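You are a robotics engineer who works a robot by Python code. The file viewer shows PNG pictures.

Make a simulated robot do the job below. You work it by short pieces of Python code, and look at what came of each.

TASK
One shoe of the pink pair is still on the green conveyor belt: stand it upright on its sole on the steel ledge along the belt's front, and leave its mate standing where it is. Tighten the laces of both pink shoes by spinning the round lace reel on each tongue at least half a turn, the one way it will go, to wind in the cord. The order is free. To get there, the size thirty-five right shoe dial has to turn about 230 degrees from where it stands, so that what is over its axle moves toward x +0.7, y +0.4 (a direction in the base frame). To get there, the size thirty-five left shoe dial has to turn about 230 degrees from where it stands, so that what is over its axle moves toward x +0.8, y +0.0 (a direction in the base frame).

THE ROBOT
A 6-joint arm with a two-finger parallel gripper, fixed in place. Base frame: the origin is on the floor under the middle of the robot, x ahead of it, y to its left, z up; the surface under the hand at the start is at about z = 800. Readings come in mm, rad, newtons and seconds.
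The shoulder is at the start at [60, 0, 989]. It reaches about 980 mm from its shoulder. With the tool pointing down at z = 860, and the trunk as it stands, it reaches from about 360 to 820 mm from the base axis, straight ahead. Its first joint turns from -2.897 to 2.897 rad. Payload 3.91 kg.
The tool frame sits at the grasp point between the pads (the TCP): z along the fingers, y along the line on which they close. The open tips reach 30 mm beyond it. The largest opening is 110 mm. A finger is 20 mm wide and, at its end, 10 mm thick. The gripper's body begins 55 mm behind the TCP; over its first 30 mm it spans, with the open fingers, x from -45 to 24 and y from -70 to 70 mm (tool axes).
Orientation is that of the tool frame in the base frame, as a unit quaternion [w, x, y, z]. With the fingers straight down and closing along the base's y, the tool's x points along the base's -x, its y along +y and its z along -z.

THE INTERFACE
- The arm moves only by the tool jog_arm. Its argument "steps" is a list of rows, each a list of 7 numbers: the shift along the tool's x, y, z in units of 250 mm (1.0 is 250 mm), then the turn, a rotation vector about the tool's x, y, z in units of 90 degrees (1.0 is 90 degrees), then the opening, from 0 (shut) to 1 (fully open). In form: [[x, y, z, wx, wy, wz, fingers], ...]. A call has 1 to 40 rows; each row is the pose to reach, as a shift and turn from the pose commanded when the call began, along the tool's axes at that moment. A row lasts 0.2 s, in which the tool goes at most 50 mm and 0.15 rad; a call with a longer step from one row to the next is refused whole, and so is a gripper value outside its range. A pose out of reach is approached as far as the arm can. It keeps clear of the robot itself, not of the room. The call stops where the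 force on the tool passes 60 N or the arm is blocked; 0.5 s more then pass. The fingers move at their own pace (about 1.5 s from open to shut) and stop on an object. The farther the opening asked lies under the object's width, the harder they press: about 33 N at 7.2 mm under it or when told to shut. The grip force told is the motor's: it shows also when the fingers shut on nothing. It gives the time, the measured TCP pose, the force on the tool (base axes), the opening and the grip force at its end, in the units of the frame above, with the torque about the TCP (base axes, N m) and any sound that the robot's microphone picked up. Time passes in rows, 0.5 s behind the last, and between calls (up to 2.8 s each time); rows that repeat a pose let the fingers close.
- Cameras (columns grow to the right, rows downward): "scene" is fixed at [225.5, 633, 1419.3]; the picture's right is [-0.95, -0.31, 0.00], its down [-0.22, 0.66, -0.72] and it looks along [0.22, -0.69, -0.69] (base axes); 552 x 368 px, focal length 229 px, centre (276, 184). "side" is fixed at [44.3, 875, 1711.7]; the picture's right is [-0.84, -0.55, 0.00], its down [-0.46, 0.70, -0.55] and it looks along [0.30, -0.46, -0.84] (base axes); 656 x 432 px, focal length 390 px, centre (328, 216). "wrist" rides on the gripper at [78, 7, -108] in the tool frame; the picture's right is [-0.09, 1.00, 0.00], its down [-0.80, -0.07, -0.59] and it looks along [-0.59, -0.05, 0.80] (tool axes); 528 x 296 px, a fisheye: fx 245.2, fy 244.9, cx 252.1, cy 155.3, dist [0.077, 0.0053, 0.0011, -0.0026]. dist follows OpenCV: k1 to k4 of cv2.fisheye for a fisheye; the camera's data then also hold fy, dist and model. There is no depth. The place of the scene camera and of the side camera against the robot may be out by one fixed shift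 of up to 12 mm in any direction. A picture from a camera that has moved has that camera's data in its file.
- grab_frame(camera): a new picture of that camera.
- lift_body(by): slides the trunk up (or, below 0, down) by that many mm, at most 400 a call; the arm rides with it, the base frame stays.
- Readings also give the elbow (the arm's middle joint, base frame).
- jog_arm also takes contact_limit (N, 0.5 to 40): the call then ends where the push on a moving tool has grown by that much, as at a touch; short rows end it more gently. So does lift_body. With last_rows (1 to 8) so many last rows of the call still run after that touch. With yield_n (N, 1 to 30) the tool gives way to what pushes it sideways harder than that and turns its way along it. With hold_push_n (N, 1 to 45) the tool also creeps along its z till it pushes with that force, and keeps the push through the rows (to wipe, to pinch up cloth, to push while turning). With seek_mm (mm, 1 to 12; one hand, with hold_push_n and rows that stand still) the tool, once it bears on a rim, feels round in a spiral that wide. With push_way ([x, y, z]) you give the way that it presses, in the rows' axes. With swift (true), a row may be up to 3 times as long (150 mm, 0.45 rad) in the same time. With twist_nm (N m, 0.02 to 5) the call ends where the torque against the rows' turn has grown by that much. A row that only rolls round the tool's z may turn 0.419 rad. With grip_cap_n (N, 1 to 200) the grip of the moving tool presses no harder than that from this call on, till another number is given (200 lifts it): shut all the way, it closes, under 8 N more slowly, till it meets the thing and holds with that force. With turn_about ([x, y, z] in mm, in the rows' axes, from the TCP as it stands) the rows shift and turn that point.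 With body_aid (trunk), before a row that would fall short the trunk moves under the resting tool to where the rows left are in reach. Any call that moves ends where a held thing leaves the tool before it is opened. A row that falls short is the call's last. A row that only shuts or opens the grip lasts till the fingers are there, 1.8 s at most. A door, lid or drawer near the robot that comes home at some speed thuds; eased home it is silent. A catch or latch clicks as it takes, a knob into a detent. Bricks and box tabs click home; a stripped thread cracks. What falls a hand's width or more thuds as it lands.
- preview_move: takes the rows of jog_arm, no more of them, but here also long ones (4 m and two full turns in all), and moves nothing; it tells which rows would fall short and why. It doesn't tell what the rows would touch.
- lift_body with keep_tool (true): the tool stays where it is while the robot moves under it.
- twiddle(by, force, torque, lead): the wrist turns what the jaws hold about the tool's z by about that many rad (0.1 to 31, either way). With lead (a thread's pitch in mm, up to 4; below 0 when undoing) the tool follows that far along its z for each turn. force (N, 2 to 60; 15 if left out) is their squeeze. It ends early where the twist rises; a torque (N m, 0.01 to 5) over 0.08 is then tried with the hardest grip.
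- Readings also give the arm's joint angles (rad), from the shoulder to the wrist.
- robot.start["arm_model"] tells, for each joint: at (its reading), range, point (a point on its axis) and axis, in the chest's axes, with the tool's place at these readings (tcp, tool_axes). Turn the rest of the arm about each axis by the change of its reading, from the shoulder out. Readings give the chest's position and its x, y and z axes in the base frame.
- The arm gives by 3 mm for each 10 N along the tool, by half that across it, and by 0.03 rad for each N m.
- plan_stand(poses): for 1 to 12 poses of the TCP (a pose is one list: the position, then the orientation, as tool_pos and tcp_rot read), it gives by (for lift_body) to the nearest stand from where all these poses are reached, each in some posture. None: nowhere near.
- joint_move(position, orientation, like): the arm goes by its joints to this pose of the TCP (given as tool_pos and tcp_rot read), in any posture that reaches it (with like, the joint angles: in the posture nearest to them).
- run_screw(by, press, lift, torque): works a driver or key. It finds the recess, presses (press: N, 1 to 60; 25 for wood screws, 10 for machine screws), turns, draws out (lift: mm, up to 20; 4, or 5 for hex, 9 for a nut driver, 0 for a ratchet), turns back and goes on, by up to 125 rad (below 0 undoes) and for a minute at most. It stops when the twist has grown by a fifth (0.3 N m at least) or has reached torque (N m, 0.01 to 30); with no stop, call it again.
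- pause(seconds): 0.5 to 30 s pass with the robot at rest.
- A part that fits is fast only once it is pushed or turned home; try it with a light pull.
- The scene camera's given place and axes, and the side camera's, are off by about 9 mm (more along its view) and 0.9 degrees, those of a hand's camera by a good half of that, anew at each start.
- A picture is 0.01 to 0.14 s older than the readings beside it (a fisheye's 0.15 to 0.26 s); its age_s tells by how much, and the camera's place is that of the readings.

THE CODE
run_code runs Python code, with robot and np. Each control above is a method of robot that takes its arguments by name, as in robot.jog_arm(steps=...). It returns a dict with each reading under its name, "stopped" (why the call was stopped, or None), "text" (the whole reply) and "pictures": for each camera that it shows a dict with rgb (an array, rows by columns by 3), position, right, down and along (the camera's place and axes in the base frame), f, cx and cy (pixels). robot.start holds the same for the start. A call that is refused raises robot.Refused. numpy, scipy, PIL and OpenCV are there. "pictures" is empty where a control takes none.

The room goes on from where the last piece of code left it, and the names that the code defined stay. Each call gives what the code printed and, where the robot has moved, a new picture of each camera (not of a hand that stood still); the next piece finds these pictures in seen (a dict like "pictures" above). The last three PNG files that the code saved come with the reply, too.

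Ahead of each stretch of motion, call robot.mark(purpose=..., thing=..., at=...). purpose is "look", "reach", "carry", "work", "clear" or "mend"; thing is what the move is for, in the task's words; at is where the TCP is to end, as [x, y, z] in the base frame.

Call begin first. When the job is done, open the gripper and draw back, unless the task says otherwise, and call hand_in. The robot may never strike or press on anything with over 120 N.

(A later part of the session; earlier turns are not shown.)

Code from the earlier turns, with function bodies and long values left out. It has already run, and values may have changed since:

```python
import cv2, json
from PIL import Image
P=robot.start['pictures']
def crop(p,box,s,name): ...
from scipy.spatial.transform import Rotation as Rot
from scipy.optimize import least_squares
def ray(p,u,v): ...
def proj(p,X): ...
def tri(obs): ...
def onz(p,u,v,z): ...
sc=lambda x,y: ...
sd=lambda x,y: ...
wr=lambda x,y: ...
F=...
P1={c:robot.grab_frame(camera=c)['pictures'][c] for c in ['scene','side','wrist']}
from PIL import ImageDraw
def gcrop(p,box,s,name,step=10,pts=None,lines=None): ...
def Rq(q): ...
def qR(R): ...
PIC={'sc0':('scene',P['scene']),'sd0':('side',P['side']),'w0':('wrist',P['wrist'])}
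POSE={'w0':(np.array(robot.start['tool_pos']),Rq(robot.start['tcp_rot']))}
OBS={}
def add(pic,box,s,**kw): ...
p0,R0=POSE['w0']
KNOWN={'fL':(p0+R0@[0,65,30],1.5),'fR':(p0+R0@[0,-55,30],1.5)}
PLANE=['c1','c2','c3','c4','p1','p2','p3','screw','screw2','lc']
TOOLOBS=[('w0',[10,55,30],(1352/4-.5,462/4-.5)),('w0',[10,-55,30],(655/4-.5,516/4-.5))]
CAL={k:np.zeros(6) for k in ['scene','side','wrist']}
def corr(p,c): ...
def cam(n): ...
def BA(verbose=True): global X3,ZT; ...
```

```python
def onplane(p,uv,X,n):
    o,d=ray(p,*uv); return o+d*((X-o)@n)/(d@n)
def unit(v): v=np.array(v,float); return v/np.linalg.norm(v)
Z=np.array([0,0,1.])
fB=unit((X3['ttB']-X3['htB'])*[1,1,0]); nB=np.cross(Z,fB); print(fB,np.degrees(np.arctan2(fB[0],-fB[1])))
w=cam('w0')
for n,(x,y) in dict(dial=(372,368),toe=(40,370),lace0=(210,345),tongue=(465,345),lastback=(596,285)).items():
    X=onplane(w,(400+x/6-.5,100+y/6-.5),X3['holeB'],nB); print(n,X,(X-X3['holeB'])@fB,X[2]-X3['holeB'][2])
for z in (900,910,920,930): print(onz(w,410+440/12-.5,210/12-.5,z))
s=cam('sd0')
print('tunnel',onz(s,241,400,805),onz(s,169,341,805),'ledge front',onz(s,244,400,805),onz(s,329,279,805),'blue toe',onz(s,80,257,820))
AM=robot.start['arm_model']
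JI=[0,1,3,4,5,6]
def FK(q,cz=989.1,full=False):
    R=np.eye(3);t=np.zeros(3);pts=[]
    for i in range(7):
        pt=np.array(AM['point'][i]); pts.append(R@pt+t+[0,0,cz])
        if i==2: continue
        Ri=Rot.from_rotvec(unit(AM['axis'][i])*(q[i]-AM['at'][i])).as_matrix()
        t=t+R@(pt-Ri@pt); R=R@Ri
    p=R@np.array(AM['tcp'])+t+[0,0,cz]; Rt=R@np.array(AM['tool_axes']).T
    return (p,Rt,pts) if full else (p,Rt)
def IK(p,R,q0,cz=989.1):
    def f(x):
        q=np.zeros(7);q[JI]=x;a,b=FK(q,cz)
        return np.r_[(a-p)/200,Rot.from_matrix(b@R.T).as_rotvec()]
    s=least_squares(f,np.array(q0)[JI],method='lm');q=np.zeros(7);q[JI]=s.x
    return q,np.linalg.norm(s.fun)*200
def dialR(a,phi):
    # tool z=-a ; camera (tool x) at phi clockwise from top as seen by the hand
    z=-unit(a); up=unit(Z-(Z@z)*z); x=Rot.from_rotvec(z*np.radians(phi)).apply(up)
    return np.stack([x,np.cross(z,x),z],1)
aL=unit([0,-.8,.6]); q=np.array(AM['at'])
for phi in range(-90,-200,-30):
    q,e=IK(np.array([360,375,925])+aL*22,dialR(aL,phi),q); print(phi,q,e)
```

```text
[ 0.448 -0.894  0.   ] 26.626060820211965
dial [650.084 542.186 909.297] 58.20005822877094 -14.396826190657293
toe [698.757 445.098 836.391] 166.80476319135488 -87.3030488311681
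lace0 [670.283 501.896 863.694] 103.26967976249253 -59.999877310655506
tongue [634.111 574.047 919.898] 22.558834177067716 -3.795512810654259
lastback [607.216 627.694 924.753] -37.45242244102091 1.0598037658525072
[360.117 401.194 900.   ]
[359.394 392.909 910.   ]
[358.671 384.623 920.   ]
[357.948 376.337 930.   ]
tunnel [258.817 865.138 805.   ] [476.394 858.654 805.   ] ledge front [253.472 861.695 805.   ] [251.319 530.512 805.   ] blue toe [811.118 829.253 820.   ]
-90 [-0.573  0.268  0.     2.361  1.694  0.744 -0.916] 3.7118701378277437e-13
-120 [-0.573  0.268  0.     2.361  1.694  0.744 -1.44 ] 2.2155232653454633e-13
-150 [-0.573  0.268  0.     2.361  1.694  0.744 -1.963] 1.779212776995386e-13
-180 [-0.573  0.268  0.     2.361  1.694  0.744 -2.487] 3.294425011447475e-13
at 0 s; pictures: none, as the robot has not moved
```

```python
from scipy.spatial.transform import Slerp, RotationSpline
from scipy.interpolate import CubicSpline, PchipInterpolator
ST={'p':np.array(robot.start['tool_pos'],float),'R':Rq(robot.start['tcp_rot']),'g':1.0,'r':robot.start}
def upd(r,show=True):
    ST.update(p=np.array(r['tool_pos'],float),R=Rq(r['tcp_rot']),r=r)
    if show: print(r['text'])
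    return r
def torows(poses):
    return [[*(ST['R'].T@(p-ST['p'])/250),*(Rot.from_matrix(ST['R'].T@R).as_rotvec()/(np.pi/2)),float(np.clip(g,0,1))] for p,R,g in poses]
def path(wps,v=40,w=.125,nmin=3):
    W=[(ST['p'],ST['R'],ST['g'])]+list(wps)
    ps=np.array([x[0] for x in W],float);Rs=Rot.from_matrix([x[1] for x in W]);gs=[x[2] for x in W]
    d=[max(np.linalg.norm(ps[i+1]-ps[i])/v,(Rs[i].inv()*Rs[i+1]).magnitude()/w,1e-3) for i in range(len(W)-1)]
    t=np.r_[0,np.cumsum(d)]; fp=PchipInterpolator(t,ps); fr=Slerp(t,Rs)
    n=max(nmin,int(np.ceil(t[-1]))+2)
    while True:
        sp=np.minimum(1,np.minimum(np.arange(1,n+1),np.arange(n,0,-1))/3.); s=np.minimum(np.cumsum(sp)/sp.sum()*t[-1],t[-1])
        s0=np.r_[0,s]; pp=fp(s0); rr=fr(s0)
        if np.linalg.norm(np.diff(pp,axis=0),axis=1).max()<min(49,v*1.25) and (rr[:-1].inv()*rr[1:]).magnitude().max()<.147: break
        n+=1
    return [(pp[i+1],rr[i+1].as_matrix(),np.interp(s[i],t,gs)) for i in range(n)]
def go(wps,v=40,w=.125,nmin=3,**kw):
    ps=path(wps,v,w,nmin); r=robot.jog_arm(steps=np.array(torows(ps)).tolist(),**kw); ST['g']=ps[-1][2]; return upd(r)
def prev(wps,v=40,w=.125):
    ps=path(wps,v,w); print(len(ps),'rows:',robot.preview_move(steps=np.array(torows(ps)).tolist())['text'])
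    q=np.array(ST['r']['joint angles']);cz=ST['r']['chest position'][2]
    for i,(p,R,g) in enumerate(ps):
        q,e=IK(p,R,q,cz)
        if i%3==0 or i==len(ps)-1: print(i,np.round(p),q,round(e,1))
def snap(i):
    for k,c in (('sc','scene'),('sd','side'),('w','wrist')):
        r=robot.grab_frame(camera=c); PIC[f'{k}{i}']=(c,r['pictures'][c])
    POSE[f'w{i}']=(ST['p'].copy(),ST['R'].copy())
DL=np.array([359,387.5,916.5])
wp=[(DL+aL*130+[0,0,25],dialR(aL,-85),.6)]
prev(wp)
```

```text
10 rows: every row is in reach
0 [ 412.  102. 1151.] [-0.261 -0.106  0.     1.874  0.037  1.367  0.258] 0.0
3 [ 394.  165. 1105.] [-0.277 -0.121  0.     2.046  0.368  1.154  0.168] 0.0
6 [ 373.  236. 1054.] [-0.322 -0.079  0.     2.257  0.865  0.93  -0.142] 0.0
9 [ 359.  284. 1020.] [-0.38   0.014  0.     2.383  1.322  0.873 -0.519] 0.0
at 0 s; pictures: scene, wrist, side
```

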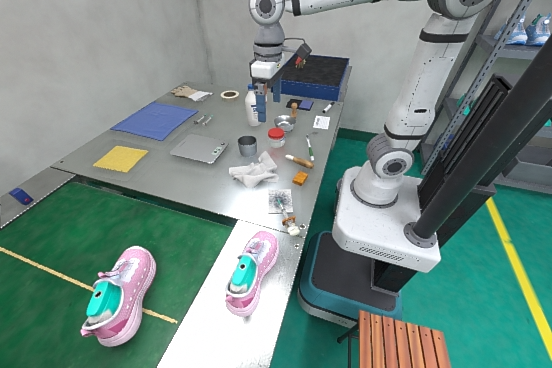

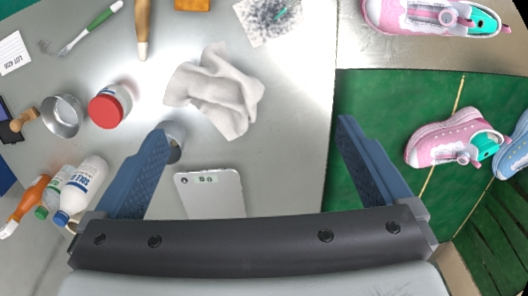

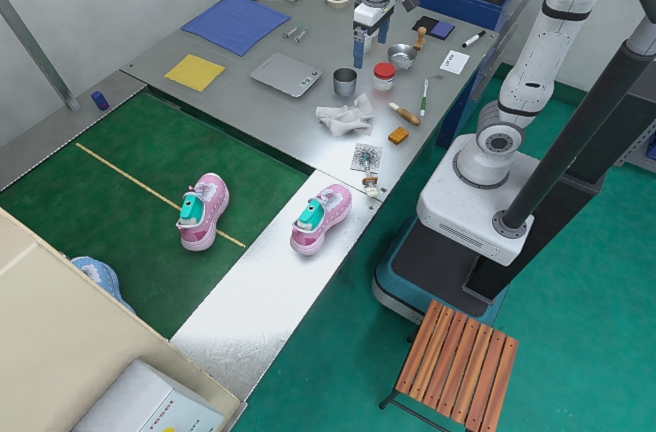

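```python
robot.mark(purpose='reach',thing='lace reel of the pink shoe on the ledge',at=(DL+aL*22).tolist())
go(wp); snap(1)
gcrop(PIC['w1'][1],(0,0,528,296),3,'a.png',step=20)
```

```text
time_s: 2.5
tool_pos: [360.1, 283.9, 1018.2]
tcp_rot: [-0.02, 0.039, 0.893, 0.448]
wrist_force: [-0.9, -0.2, 0.9]
moment: [-0.05, -0.02, 0.02]
grip_width: 67.4
grip_force: 0.1
joint angles: [-0.382, 0.016, 0.0, 2.382, 1.325, 0.873, -0.52]
elbow: [102.2, 15.5, 1389.4]
joints allow a turn about the tool's z of: [3.491, -2.443]
trunk travel left (down, up): [-414.0, 196.0]
chest position: [0.5, -0.3, 989.1]
chest axes: [[1.0, 0.0, 0.0], [0.0, 1.0, 0.0], [0.0, 0.0, 1.0]]
at 2 s; pictures: scene, wrist, side, a.png
```

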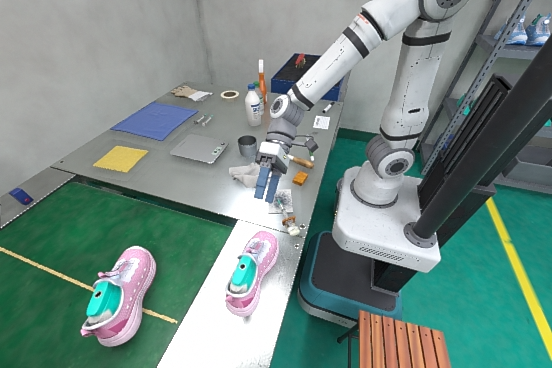

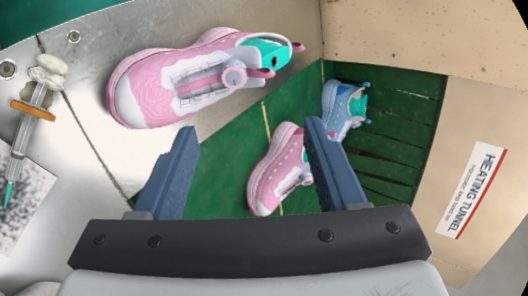

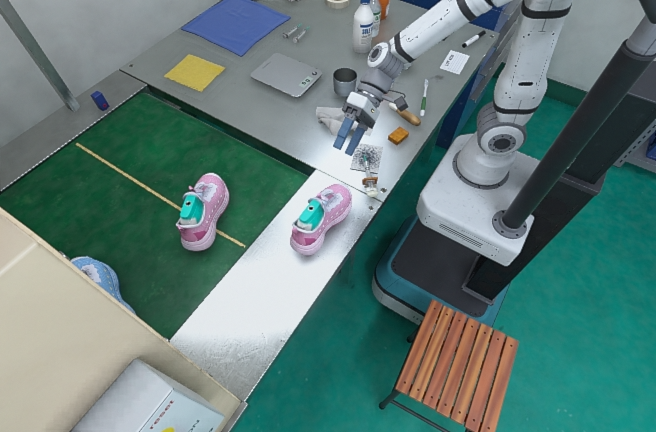

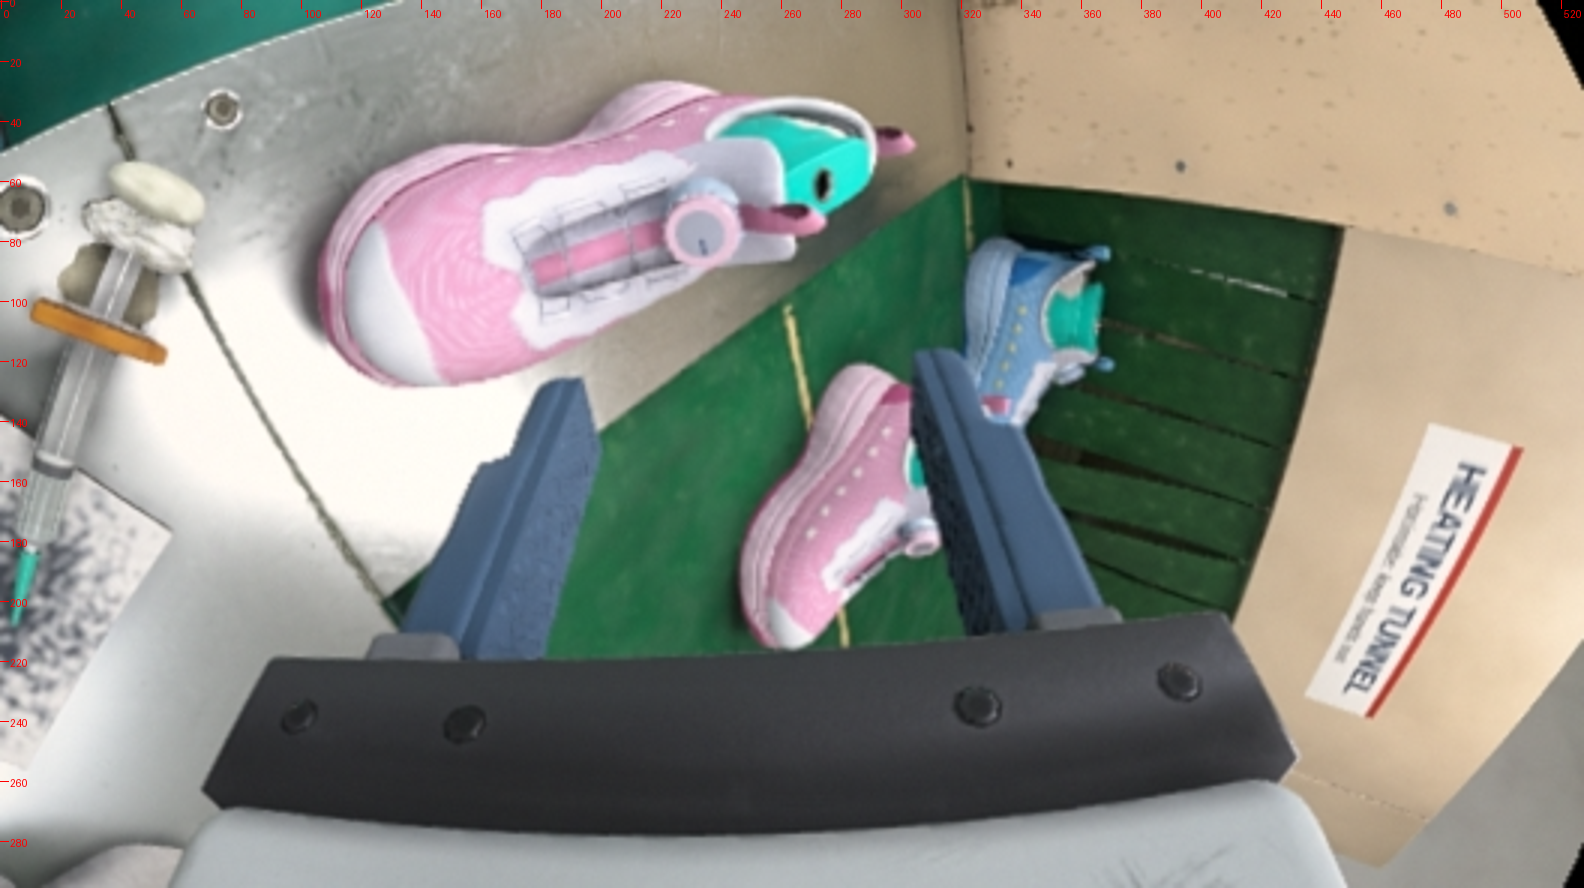

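```python
add('w1',(0,0),3,screw=(222,108),screw2=(19,207),p2=(173,531),holeL=(823,184),yend=(788,306),dialL=(699,234),dialB=(921,547))
add('w0',(410,0),12,dialL=(440,210))
add('w0',(400,100),6,dialB=(372,368))
TOOLOBS+=[('w1',[10,33.7,30],(915/3-.5,352/3-.5)),('w1',[10,-33.7,30],(582/3-.5,378/3-.5))]
BA()
for n in ['dialL','dialB','holeL','holeB','ttL','htL','yend']: print(n,X3[n])
gcrop(PIC['w1'][1],(160,20,310,120),9,'a.png')
gcrop(PIC['sc1'][1],(230,120,330,220),10,'b.png',pts=proj(cam('sc1'),[ST['p']+ST['R']@[x,y,30] for x in(-10,10) for y in(-43.7,-33.7,33.7,43.7)]))
gcrop(PIC['sd1'][1],(320,70,420,170),10,'c.png',pts=proj(cam('sd1'),[ST['p']+ST['R']@[x,y,30] for x in(-10,10) for y in(-43.7,-33.7,33.7,43.7)]))
```

```text
{'scene': [11.4322, 8.0628, -20.7497, -0.0193, -0.0084, -0.0066], 'side': [4.7745, -1.2857, -9.9388, -0.0083, 0.0092, -0.0008], 'wrist': [1.4721, -4.3163, -0.8389, -0.0029, -0.0014, -0.0042]} 802.3035230620916 26.677350360531854
[('tool', 'w0', [-1.7, -2.7]), ('tool', 'w0', [1.5, -3.4]), ('tool', 'w1', [-3.6, 0.2]), ('tool', 'w1', [2.6, -0.6])]
dialL [357.447 390.792 914.316]
dialB [652.793 551.79  905.314]
holeL [357.395 449.626 929.597]
holeB [623.878 600.896 922.364]
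ttL [357.272 415.644 945.03 ]
htL [356.348 521.925 928.785]
yend [488.666 577.008 796.935]
at 2 s; pictures: a.png, b.png, c.png
```

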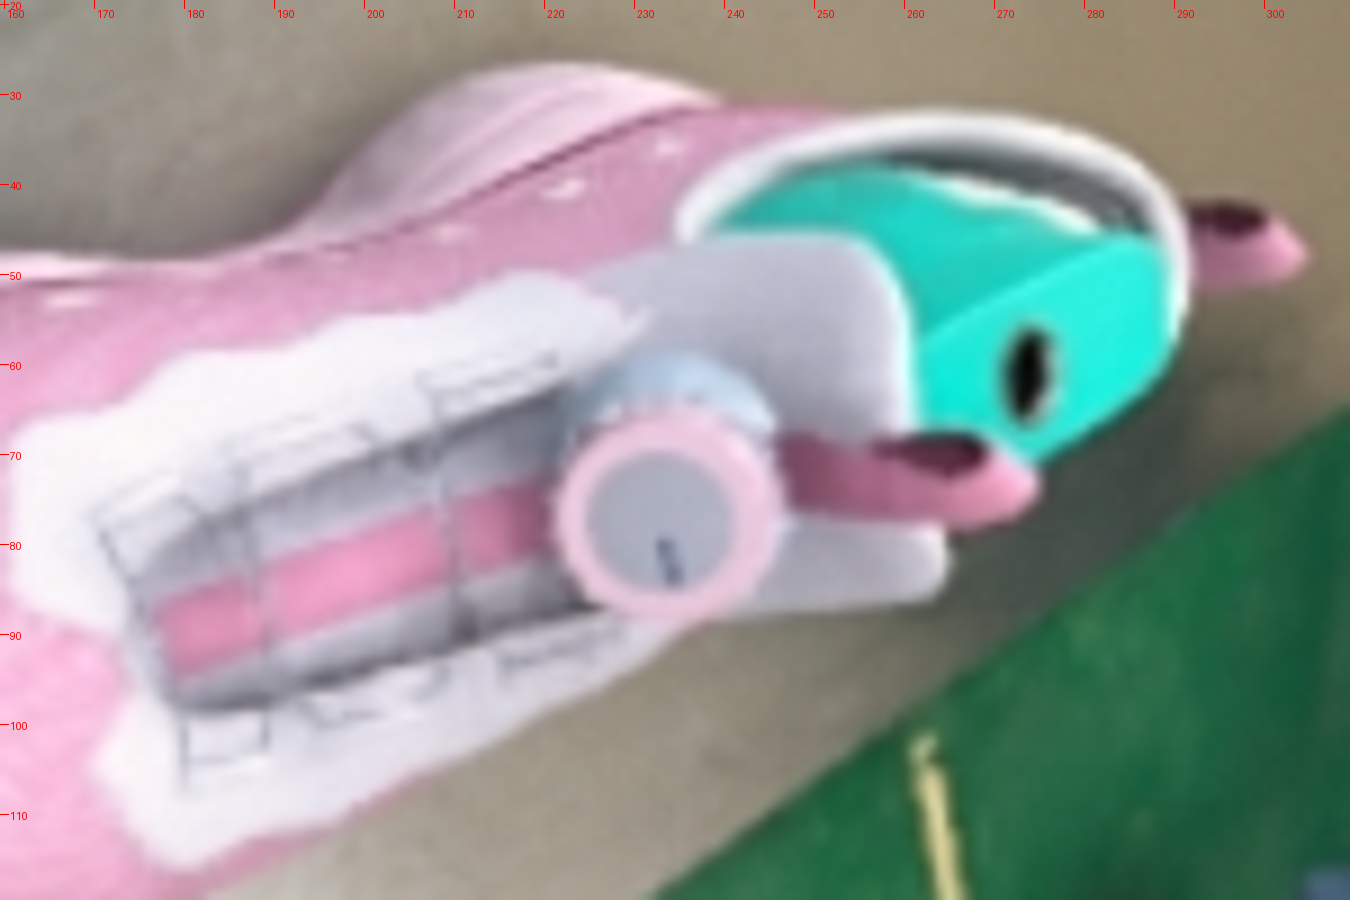

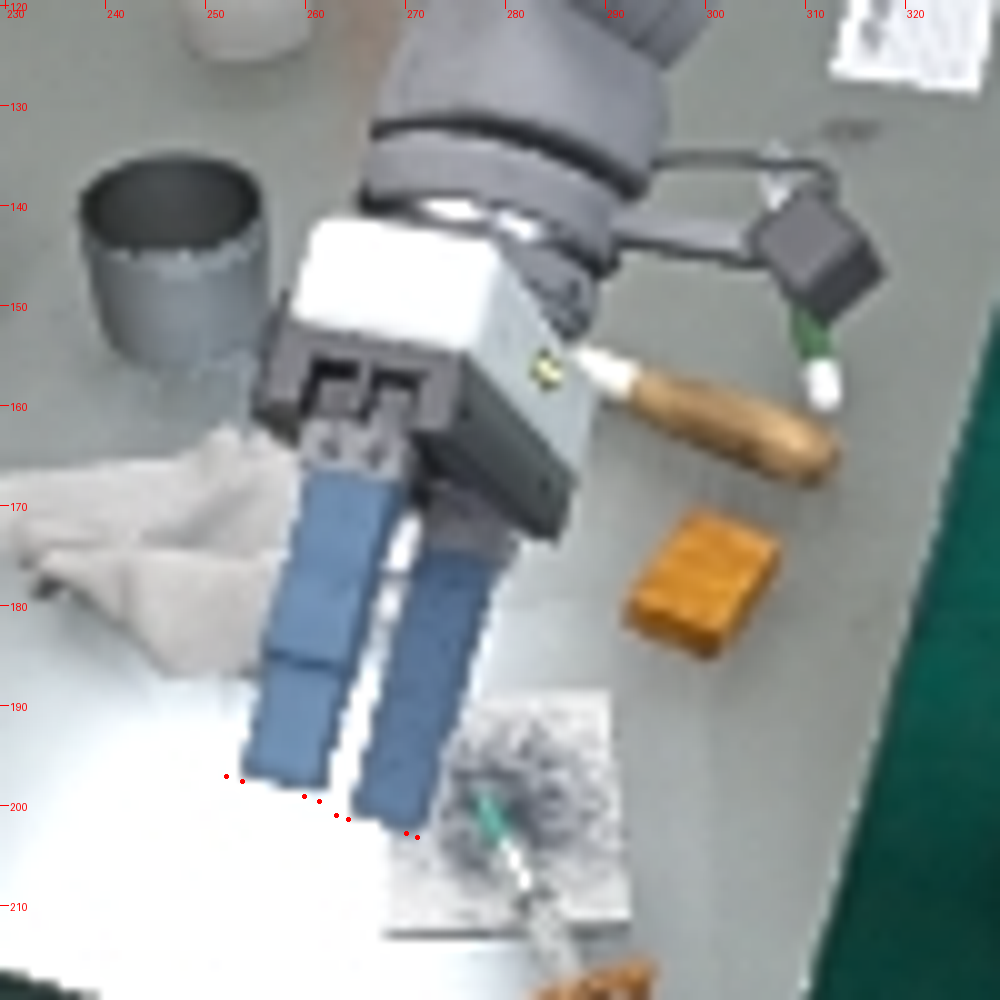

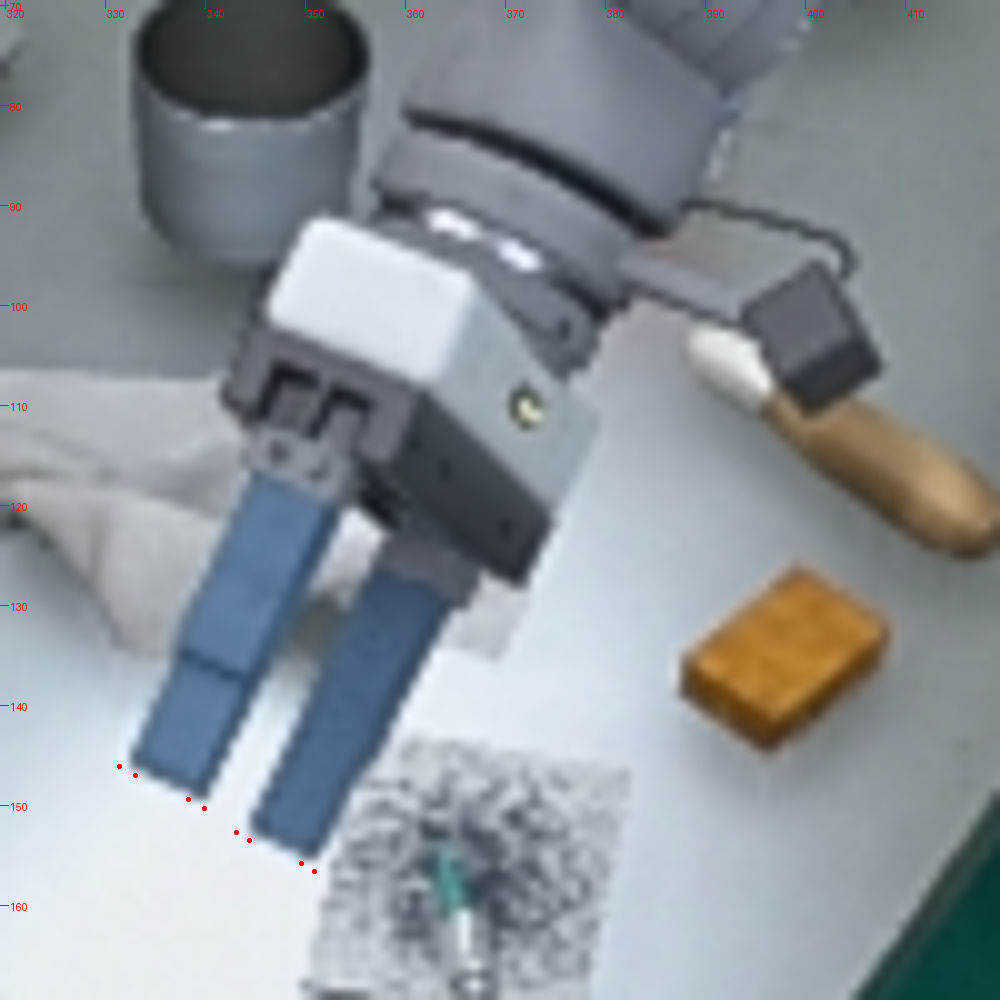

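```python
for k in POSE:
    p,R=POSE[k];c=PIC[k][1]
    print(k,R.T@(c['position']-p),R.T@c['right'],R.T@c['along'])
print(ST['r']['tcp_rot'],ST['r']['tool_pos'],FK(ST['r']['joint angles'])[0])
w1=cam('w1');D=X3['dialL']
def circ(C,a,r,n=48):
    u=unit(np.cross(a,Z));v=np.cross(a,u);t=np.linspace(0,2*np.pi,n+1)
    return C+r*(np.outer(np.cos(t),u)+np.outer(np.sin(t),v))
print(np.linalg.norm(D-w1['position'])*25/250)
L=[(proj(w1,circ(D,aL,12.5)),'red'),(proj(w1,circ(D-aL*10,aL,13)),'green'),(proj(w1,circ(D-aL*20,aL,14.5)),'blue')]
gcrop(PIC['w1'][1],(205,45,280,100),16,'a.png',lines=L)
aB=unit(fB*.8+Z*.6);DB=X3['dialB'];w0=cam('w0')
gcrop(PIC['w1'][1],(285,160,325,200),24,'b.png',lines=[(proj(w1,circ(DB-aB*d,aB,r)),c) for d,r,c in[(0,12.5,'red'),(10,13,'green'),(20,14.5,'blue')]])
gcrop(PIC['w0'][1],(445,138,485,178),24,'c.png',lines=[(proj(w0,circ(DB-aB*d,aB,r)),c) for d,r,c in[(0,12.5,'red'),(10,13,'green'),(20,14.5,'blue')]])
```

```text
w0 [  77.3      6.686 -107.214] [-0.087  0.996 -0.002] [-0.593 -0.051  0.804]
w1 [  79.989    7.962 -108.879] [-0.089  0.996  0.001] [-0.592 -0.054  0.804]
[-0.02, 0.039, 0.893, 0.448] [360.1, 283.9, 1018.2] [ 359.127  284.256 1019.15 ]
26.955159913112936
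at 2 s; pictures: a.png, b.png, c.png
```

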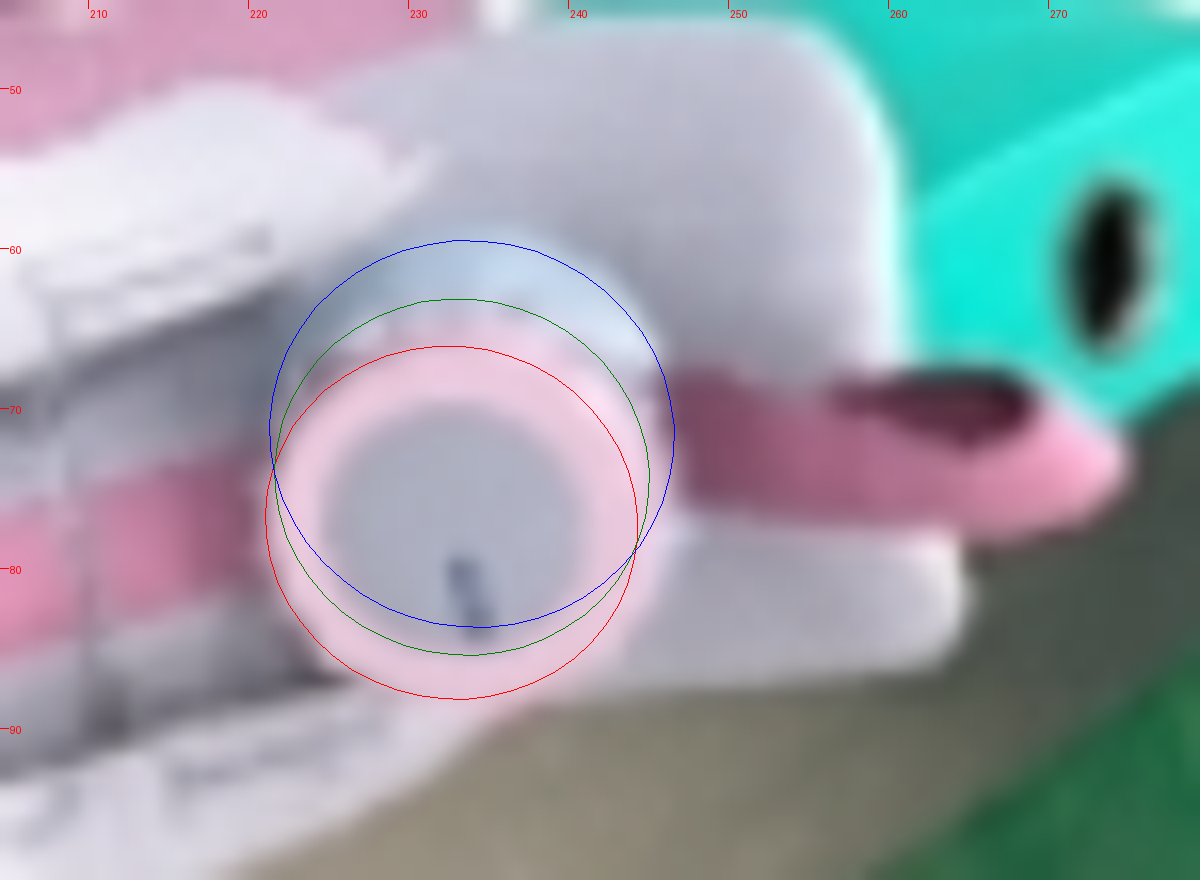

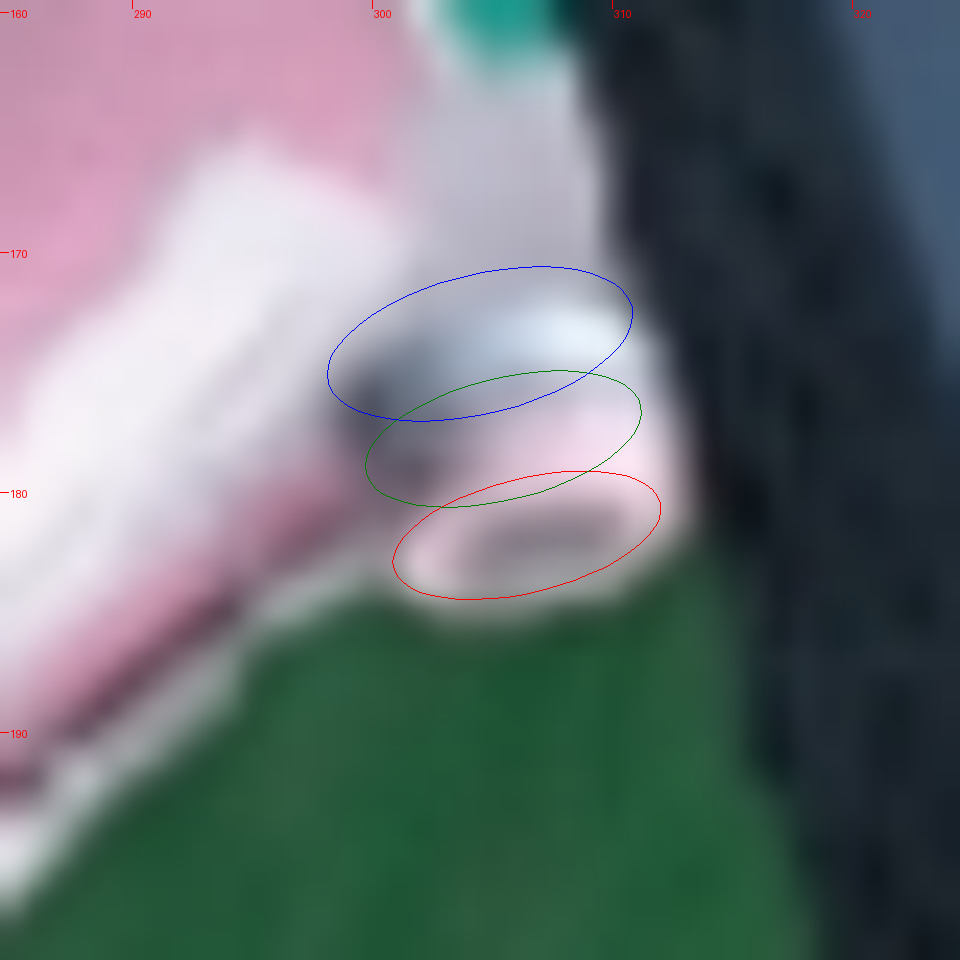

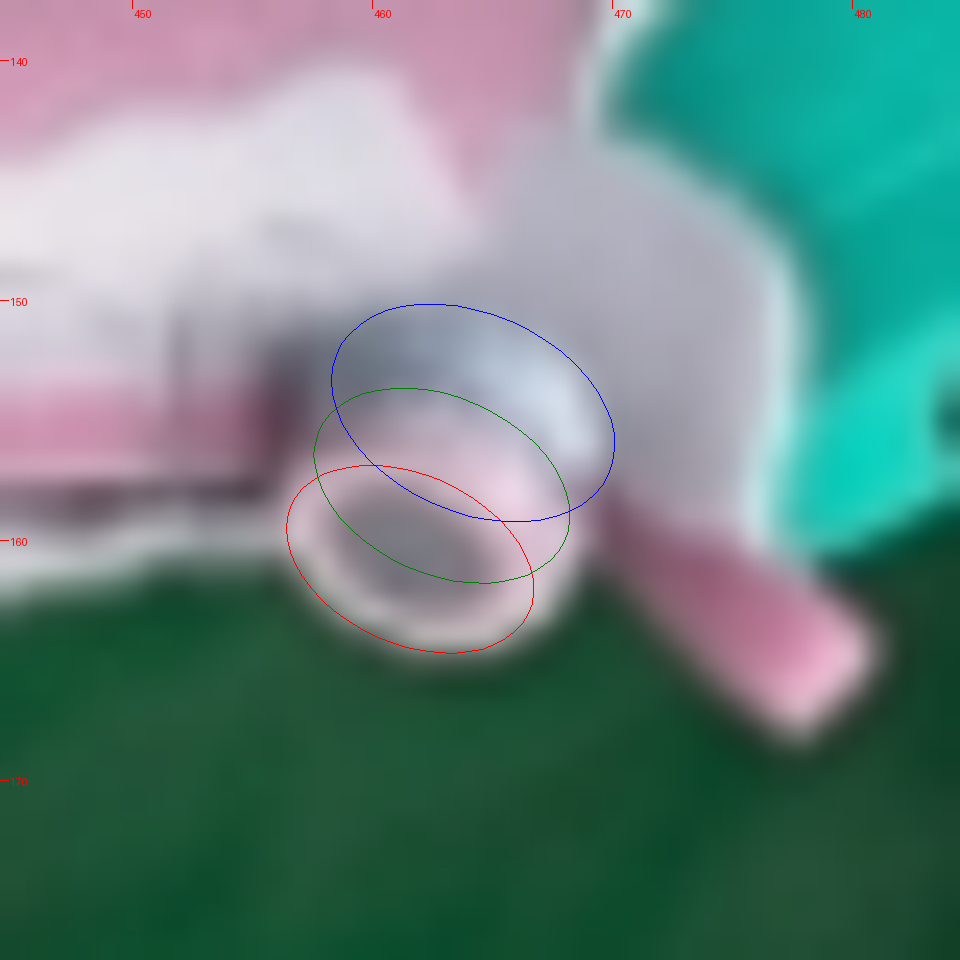

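```python
print(seen['wrist']['position'],PIC['w1'][1]['position'])
DL=X3['dialL'].copy(); aL=unit([0.005,-.8,.6])
go([(DL+aL*55,dialR(aL,-120),42/110)],v=25); snap(2)
print(DL+aL*55,FK(ST['r']['joint angles'],ST['r']['chest position'][2])[0])
p,R=POSE['w2'];print(R.T@(PIC['w2'][1]['position']-p))
w2=cam('w2')
gcrop(PIC['w2'][1],(0,0,528,296),3,'a.png',step=20)
gcrop(PIC['w2'][1],(190,45,320,145),10,'b.png',lines=[(proj(w2,circ(DL-aL*d,aL,r)),c) for d,r,c in[(0,12.5,'red'),(10,13.5,'green'),(18,15,'blue')]])
```

```text
[ 281.2  205.5 1095.3] [ 281.2  205.5 1095.3]
time_s: 4.3
tool_pos: [356.9, 347.7, 948.1]
tcp_rot: [0.114, -0.235, 0.863, 0.433]
wrist_force: [0.5, -0.3, -0.1]
moment: [-0.03, -0.04, -0.01]
grip_width: 43.4
grip_force: 0.0
joint angles: [-0.55, 0.23, 0.0, 2.374, 1.641, 0.759, -1.405]
elbow: [169.8, 69.4, 1376.1]
joints allow a turn about the tool's z of: [4.363, -1.571]
trunk travel left (down, up): [-414.0, 196.0]
chest position: [0.6, -0.3, 989.1]
chest axes: [[1.0, 0.0, -0.0002], [0.0, 1.0, 0.0], [0.0002, 0.0, 1.0]]
[357.722 346.793 947.316] [357.024 347.036 949.084]
[  79.72     6.914 -108.807]
at 4 s; pictures: scene, wrist, side, a.png, b.png
```

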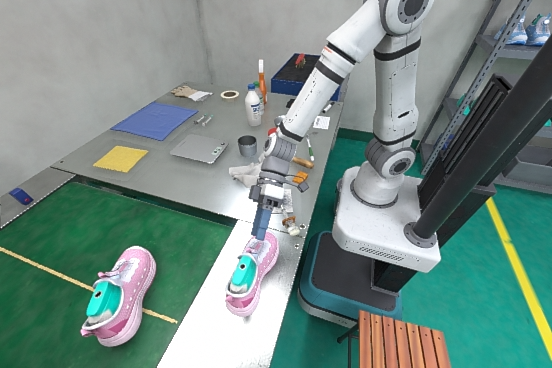

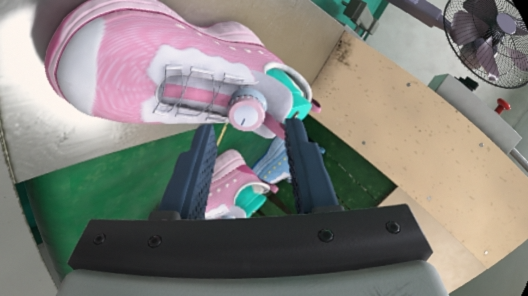

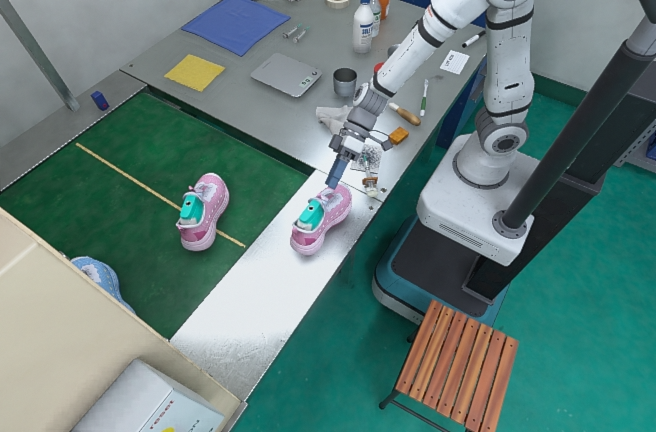

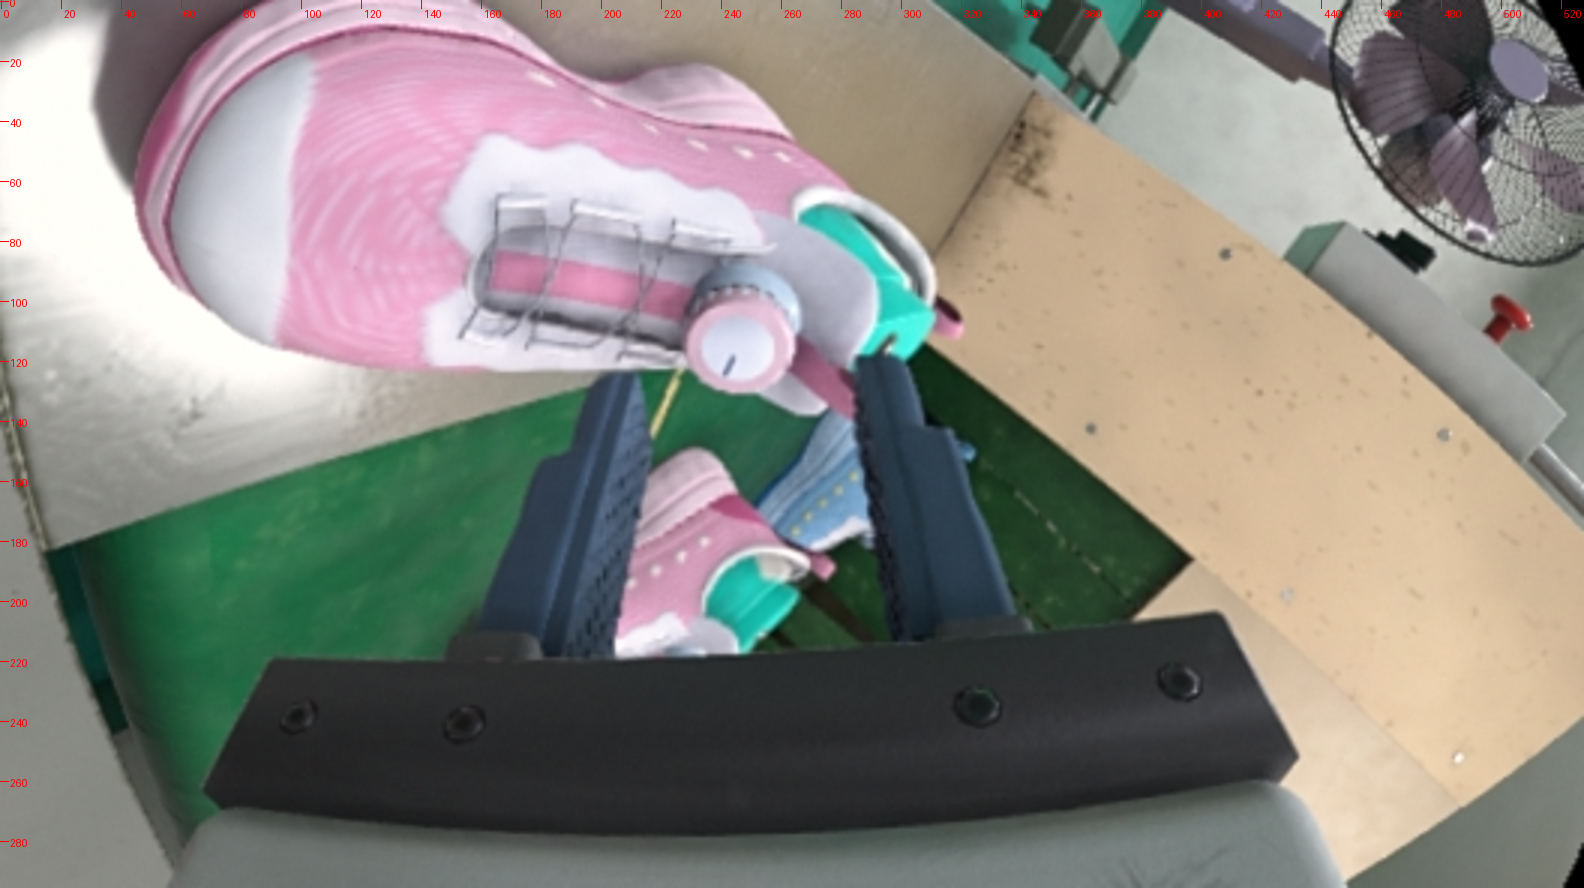

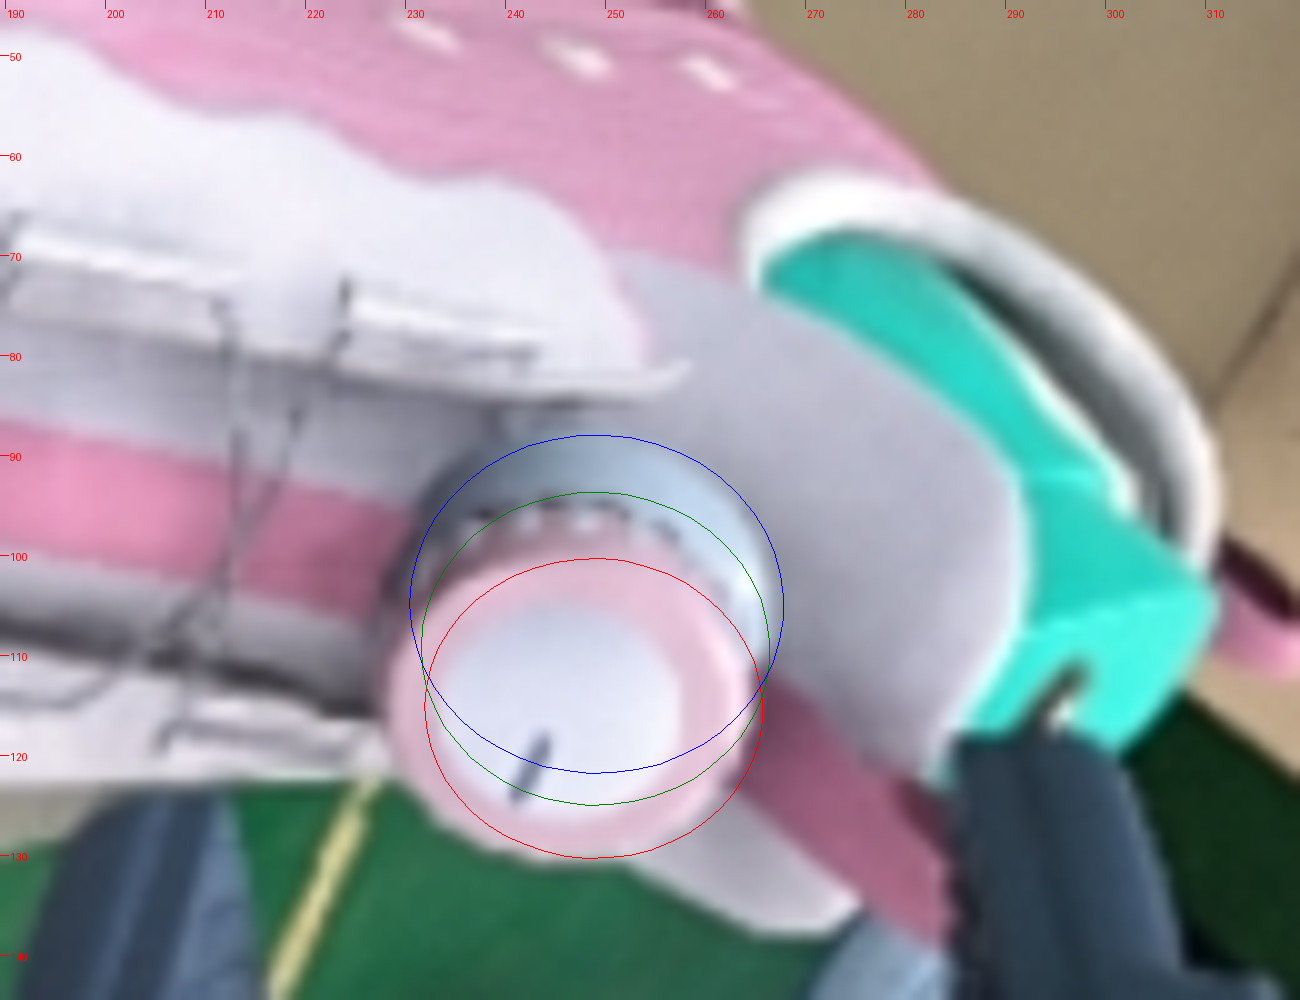

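```python
add('w2',(190,45),10,dialL=(561,712),g1=(346,288),g2=(163,740))
add('w1',(160,20),9,g1=(419,378),g2=(501,665))
add('w2',(0,0),3,ts1=(1091,429),ts2=(1288,595),tc=(1194,559),lc=(47,552),yend=(682,368),g3=(497,196),g4=(461,336),htB=(826,571))
add('w1',(0,0),3,ts1=(1181,166),ts2=(1451,209),tc=(1345,226),g3=(513,231),g4=(542,319),htL=(908,144))
add('w2',(190,45),10,s1=(430,32),s2=(583,62),s3=(708,72)); add('w1',(160,20),9,s1=(452,234),s2=(563,188),s3=(666,148))
TOOLOBS+=[('w2',[10,21.7,30],(857/3-.5,356/3-.5)),('w2',[10,-21.7,30],(638/3-.5,374/3-.5))]
MP=np.array([78.4,7,-108.2]); MR=Rot.from_matrix([POSE[k][1].T@np.stack([PIC[k][1][a] for a in('right','down','along')],1) for k in POSE]).mean().as_matrix()
DP={}
def wcam(k,c,d):
    p=dict(PIC[k][1]); tp,R=POSE[k]
    Rc=np.stack([p[a] for a in('right','down','along')],1)
    Rt=Rot.from_rotvec(d[3:]).as_matrix()@RM[k]; tt=PM[k]+d[:3]
    p['position']=tt+Rt@MP; p['right'],p['down'],p['along']=(Rt@MR).T
    q=corr(p,c); q['tp']=tt;q['tR']=Rt; return q
RM={};PM={}
def prep():
    for k in POSE:
        if k in RM: continue
        p=PIC[k][1];tp,R=POSE[k];Rc=np.stack([p[a] for a in('right','down','along')],1)
        RM[k]=Rot.from_matrix([R,Rc@MR.T]).mean().as_matrix(); PM[k]=(tp+p['position']-RM[k]@MP)/2; DP[k]=np.zeros(6)
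def cam(n):
    prep()
    return wcam(n,CAL['wrist'],DP[n]) if PIC[n][0]=='wrist' else corr(PIC[n][1],CAL[PIC[n][0]])
FIX=[('sc0','w0',[0,65,30],OBS['fL']['sc0']),('sd0','w0',[0,65,30],OBS['fL']['sd0']),('sc0','w0',[0,-55,30],OBS['fR']['sc0']),('sd0','w0',[0,-55,30],OBS['fR']['sd0']),
 ('sc1','w1',[0,38,30],(230+28.4-.5,120+78.3-.5)),('sc1','w1',[0,-39,30],(230+38.6-.5,120+82.3-.5)),('sd1','w1',[0,38,30],(320+16.8-.5,70+78.2-.5)),('sd1','w1',[0,-39,30],(320+28.4-.5,70+84.6-.5))]
OBS.pop('fL');OBS.pop('fR')
def BA(verbose=True):
    global X3,ZT
    prep(); WK=list(POSE); n0=22+6*len(WK)
    names=[n for n in OBS if len(OBS[n])>=2]
    X0=[tri([(cam(k),*uv) for k,uv in OBS[n].items()])[0] for n in names]
    x0=np.concatenate([CAL['scene'],CAL['side'],CAL['wrist'],[800,0,0,0],*[DP[k] for k in WK],np.ravel(X0)])
    IDX={k:[i for i,n in enumerate(names) if k in OBS[n]] for k in PIC}
    used={k for k in PIC if IDX[k]}|set(WK)|{a[0] for a in FIX}
    def f(x,det=False):
        C={'scene':x[:6],'side':x[6:12],'wrist':x[12:18]}; d=x[22:n0].reshape(-1,6); X=x[n0:].reshape(-1,3); r=[];D=[]
        cs={k:(wcam(k,C['wrist'],d[WK.index(k)]) if PIC[k][0]=='wrist' else corr(PIC[k][1],C[PIC[k][0]])) for k in used}
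        for k,idx in IDX.items():
            if not idx: continue
            e=proj(cs[k],X[idx])-np.array([OBS[names[i]][k] for i in idx])
            sg=np.array([1. if names[i][:2] in('ht','tt') else .4 for i in idx])[:,None]
            r.append((e/sg).ravel()); D+=[(names[i],k,ee) for i,ee in zip(idx,e)]
        for k,t,uv in TOOLOBS:
            t=np.array(t)+x[19:22]*[1,np.sign(t[1]),1]
            e=proj(cs[k],cs[k]['tp']+cs[k]['tR']@t)[0]-uv; r.append(e/.8); D.append(('tool',k,e))
        for k,wk,t,uv in FIX:
            e=proj(cs[k],cs[wk]['tp']+cs[wk]['tR']@t)[0]-uv; r.append(e/.7); D.append(('fix',k,e))
        for cn,(a,b) in {'scene':(8,.011),'side':(8,.011),'wrist':(3,.006)}.items(): r+= [C[cn][:3]/a,C[cn][3:]/b]
        r+=[(d[:,:3]/.6).ravel(),(d[:,3:]/.0015).ravel(),x[19:22]/[.8,2,.8]]
        r.append([(X[i,2]-x[18])/0.7 for i,n in enumerate(names) if n in PLANE]); r.append([(x[18]-800)/5])
        return D if det else np.concatenate(r)
    s=least_squares(f,x0,loss='soft_l1',f_scale=1.5,x_scale='jac',max_nfev=40)
    x=s.x; CAL.update(scene=x[:6],side=x[6:12],wrist=x[12:18]); ZT=x[18]
    DP.update(zip(WK,x[22:n0].reshape(-1,6))); X3=dict(zip(names,x[n0:].reshape(-1,3)))
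    if verbose:
        print({k:np.round(v,4).tolist() for k,v in CAL.items()},x[18:22],s.cost); print({k:np.round(v[:3],1).tolist() for k,v in DP.items()})
        print([(a,b,np.round(e,1).tolist()) for a,b,e in f(x,True) if np.linalg.norm(e)>1.0])
BA()
for n in ['dialL','dialB','holeL','holeB','ttL','htL','ttB','htB','yend','g1','g2','g3','g4','ts1','tc','lc']: print(n,X3[n])
w2=cam('w2');DL=X3['dialL'];print('dial in tool',w2['tR'].T@(DL-w2['tp']))
for k,nm,box,s in(('w2','a.png',(215,75,285,140),14),('w1','b.png',(205,45,265,100),16),('w0','c.png',(425,0,470,40),22)):
    gcrop(PIC[k][1],box,s,nm,lines=[(proj(cam(k),circ(DL-aL*d,aL,r)),c) for d,r,c in[(0,9,'black'),(1,13,'red'),(10,13.5,'green'),(18,15,'blue')]])
```

```text
{'scene': [8.4295, 9.0501, -20.422, -0.0182, -0.0052, -0.0046], 'side': [1.9716, 1.1407, -10.3215, -0.0063, 0.011, 0.0017], 'wrist': [2.7214, -4.77, 0.3665, -0.0054, -0.0073, -0.003]} [800.924  -1.379   1.34   -0.635] 37.93224957308269
{'w0': [-0.0, 0.3, -0.2], 'w1': [0.1, -0.9, -0.1], 'w2': [0.0, 0.3, 0.2]}
[('p1', 'sc0', [-0.8, 0.7]), ('htL', 'sd0', [-0.9, -1.1]), ('lc', 'w0', [1.1, 0.5]), ('htL', 'w1', [-0.7, -1.3])]
dialL [359.126 390.5   912.926]
dialB [656.603 551.74  902.04 ]
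holeL [359.464 449.359 927.688]
holeB [627.019 600.063 919.964]
ttL [359.104 415.422 943.263]
htL [359.644 521.668 927.598]
ttB [641.766 568.028 938.226]
htB [595.144 662.299 919.908]
yend [491.456 576.395 793.97 ]
g1 [338.608 382.052 886.562]
g2 [377.524 381.111 887.911]
g3 [342.324 345.662 866.345]
g4 [375.495 342.221 871.121]
ts1 [ 461.009  885.615 1002.182]
tc [ 493.097  888.563 1145.994]
lc [479.929 251.524 800.453]
dial in tool [-1.316 -3.645 55.507]
at 4 s; pictures: a.png, b.png, c.png
```

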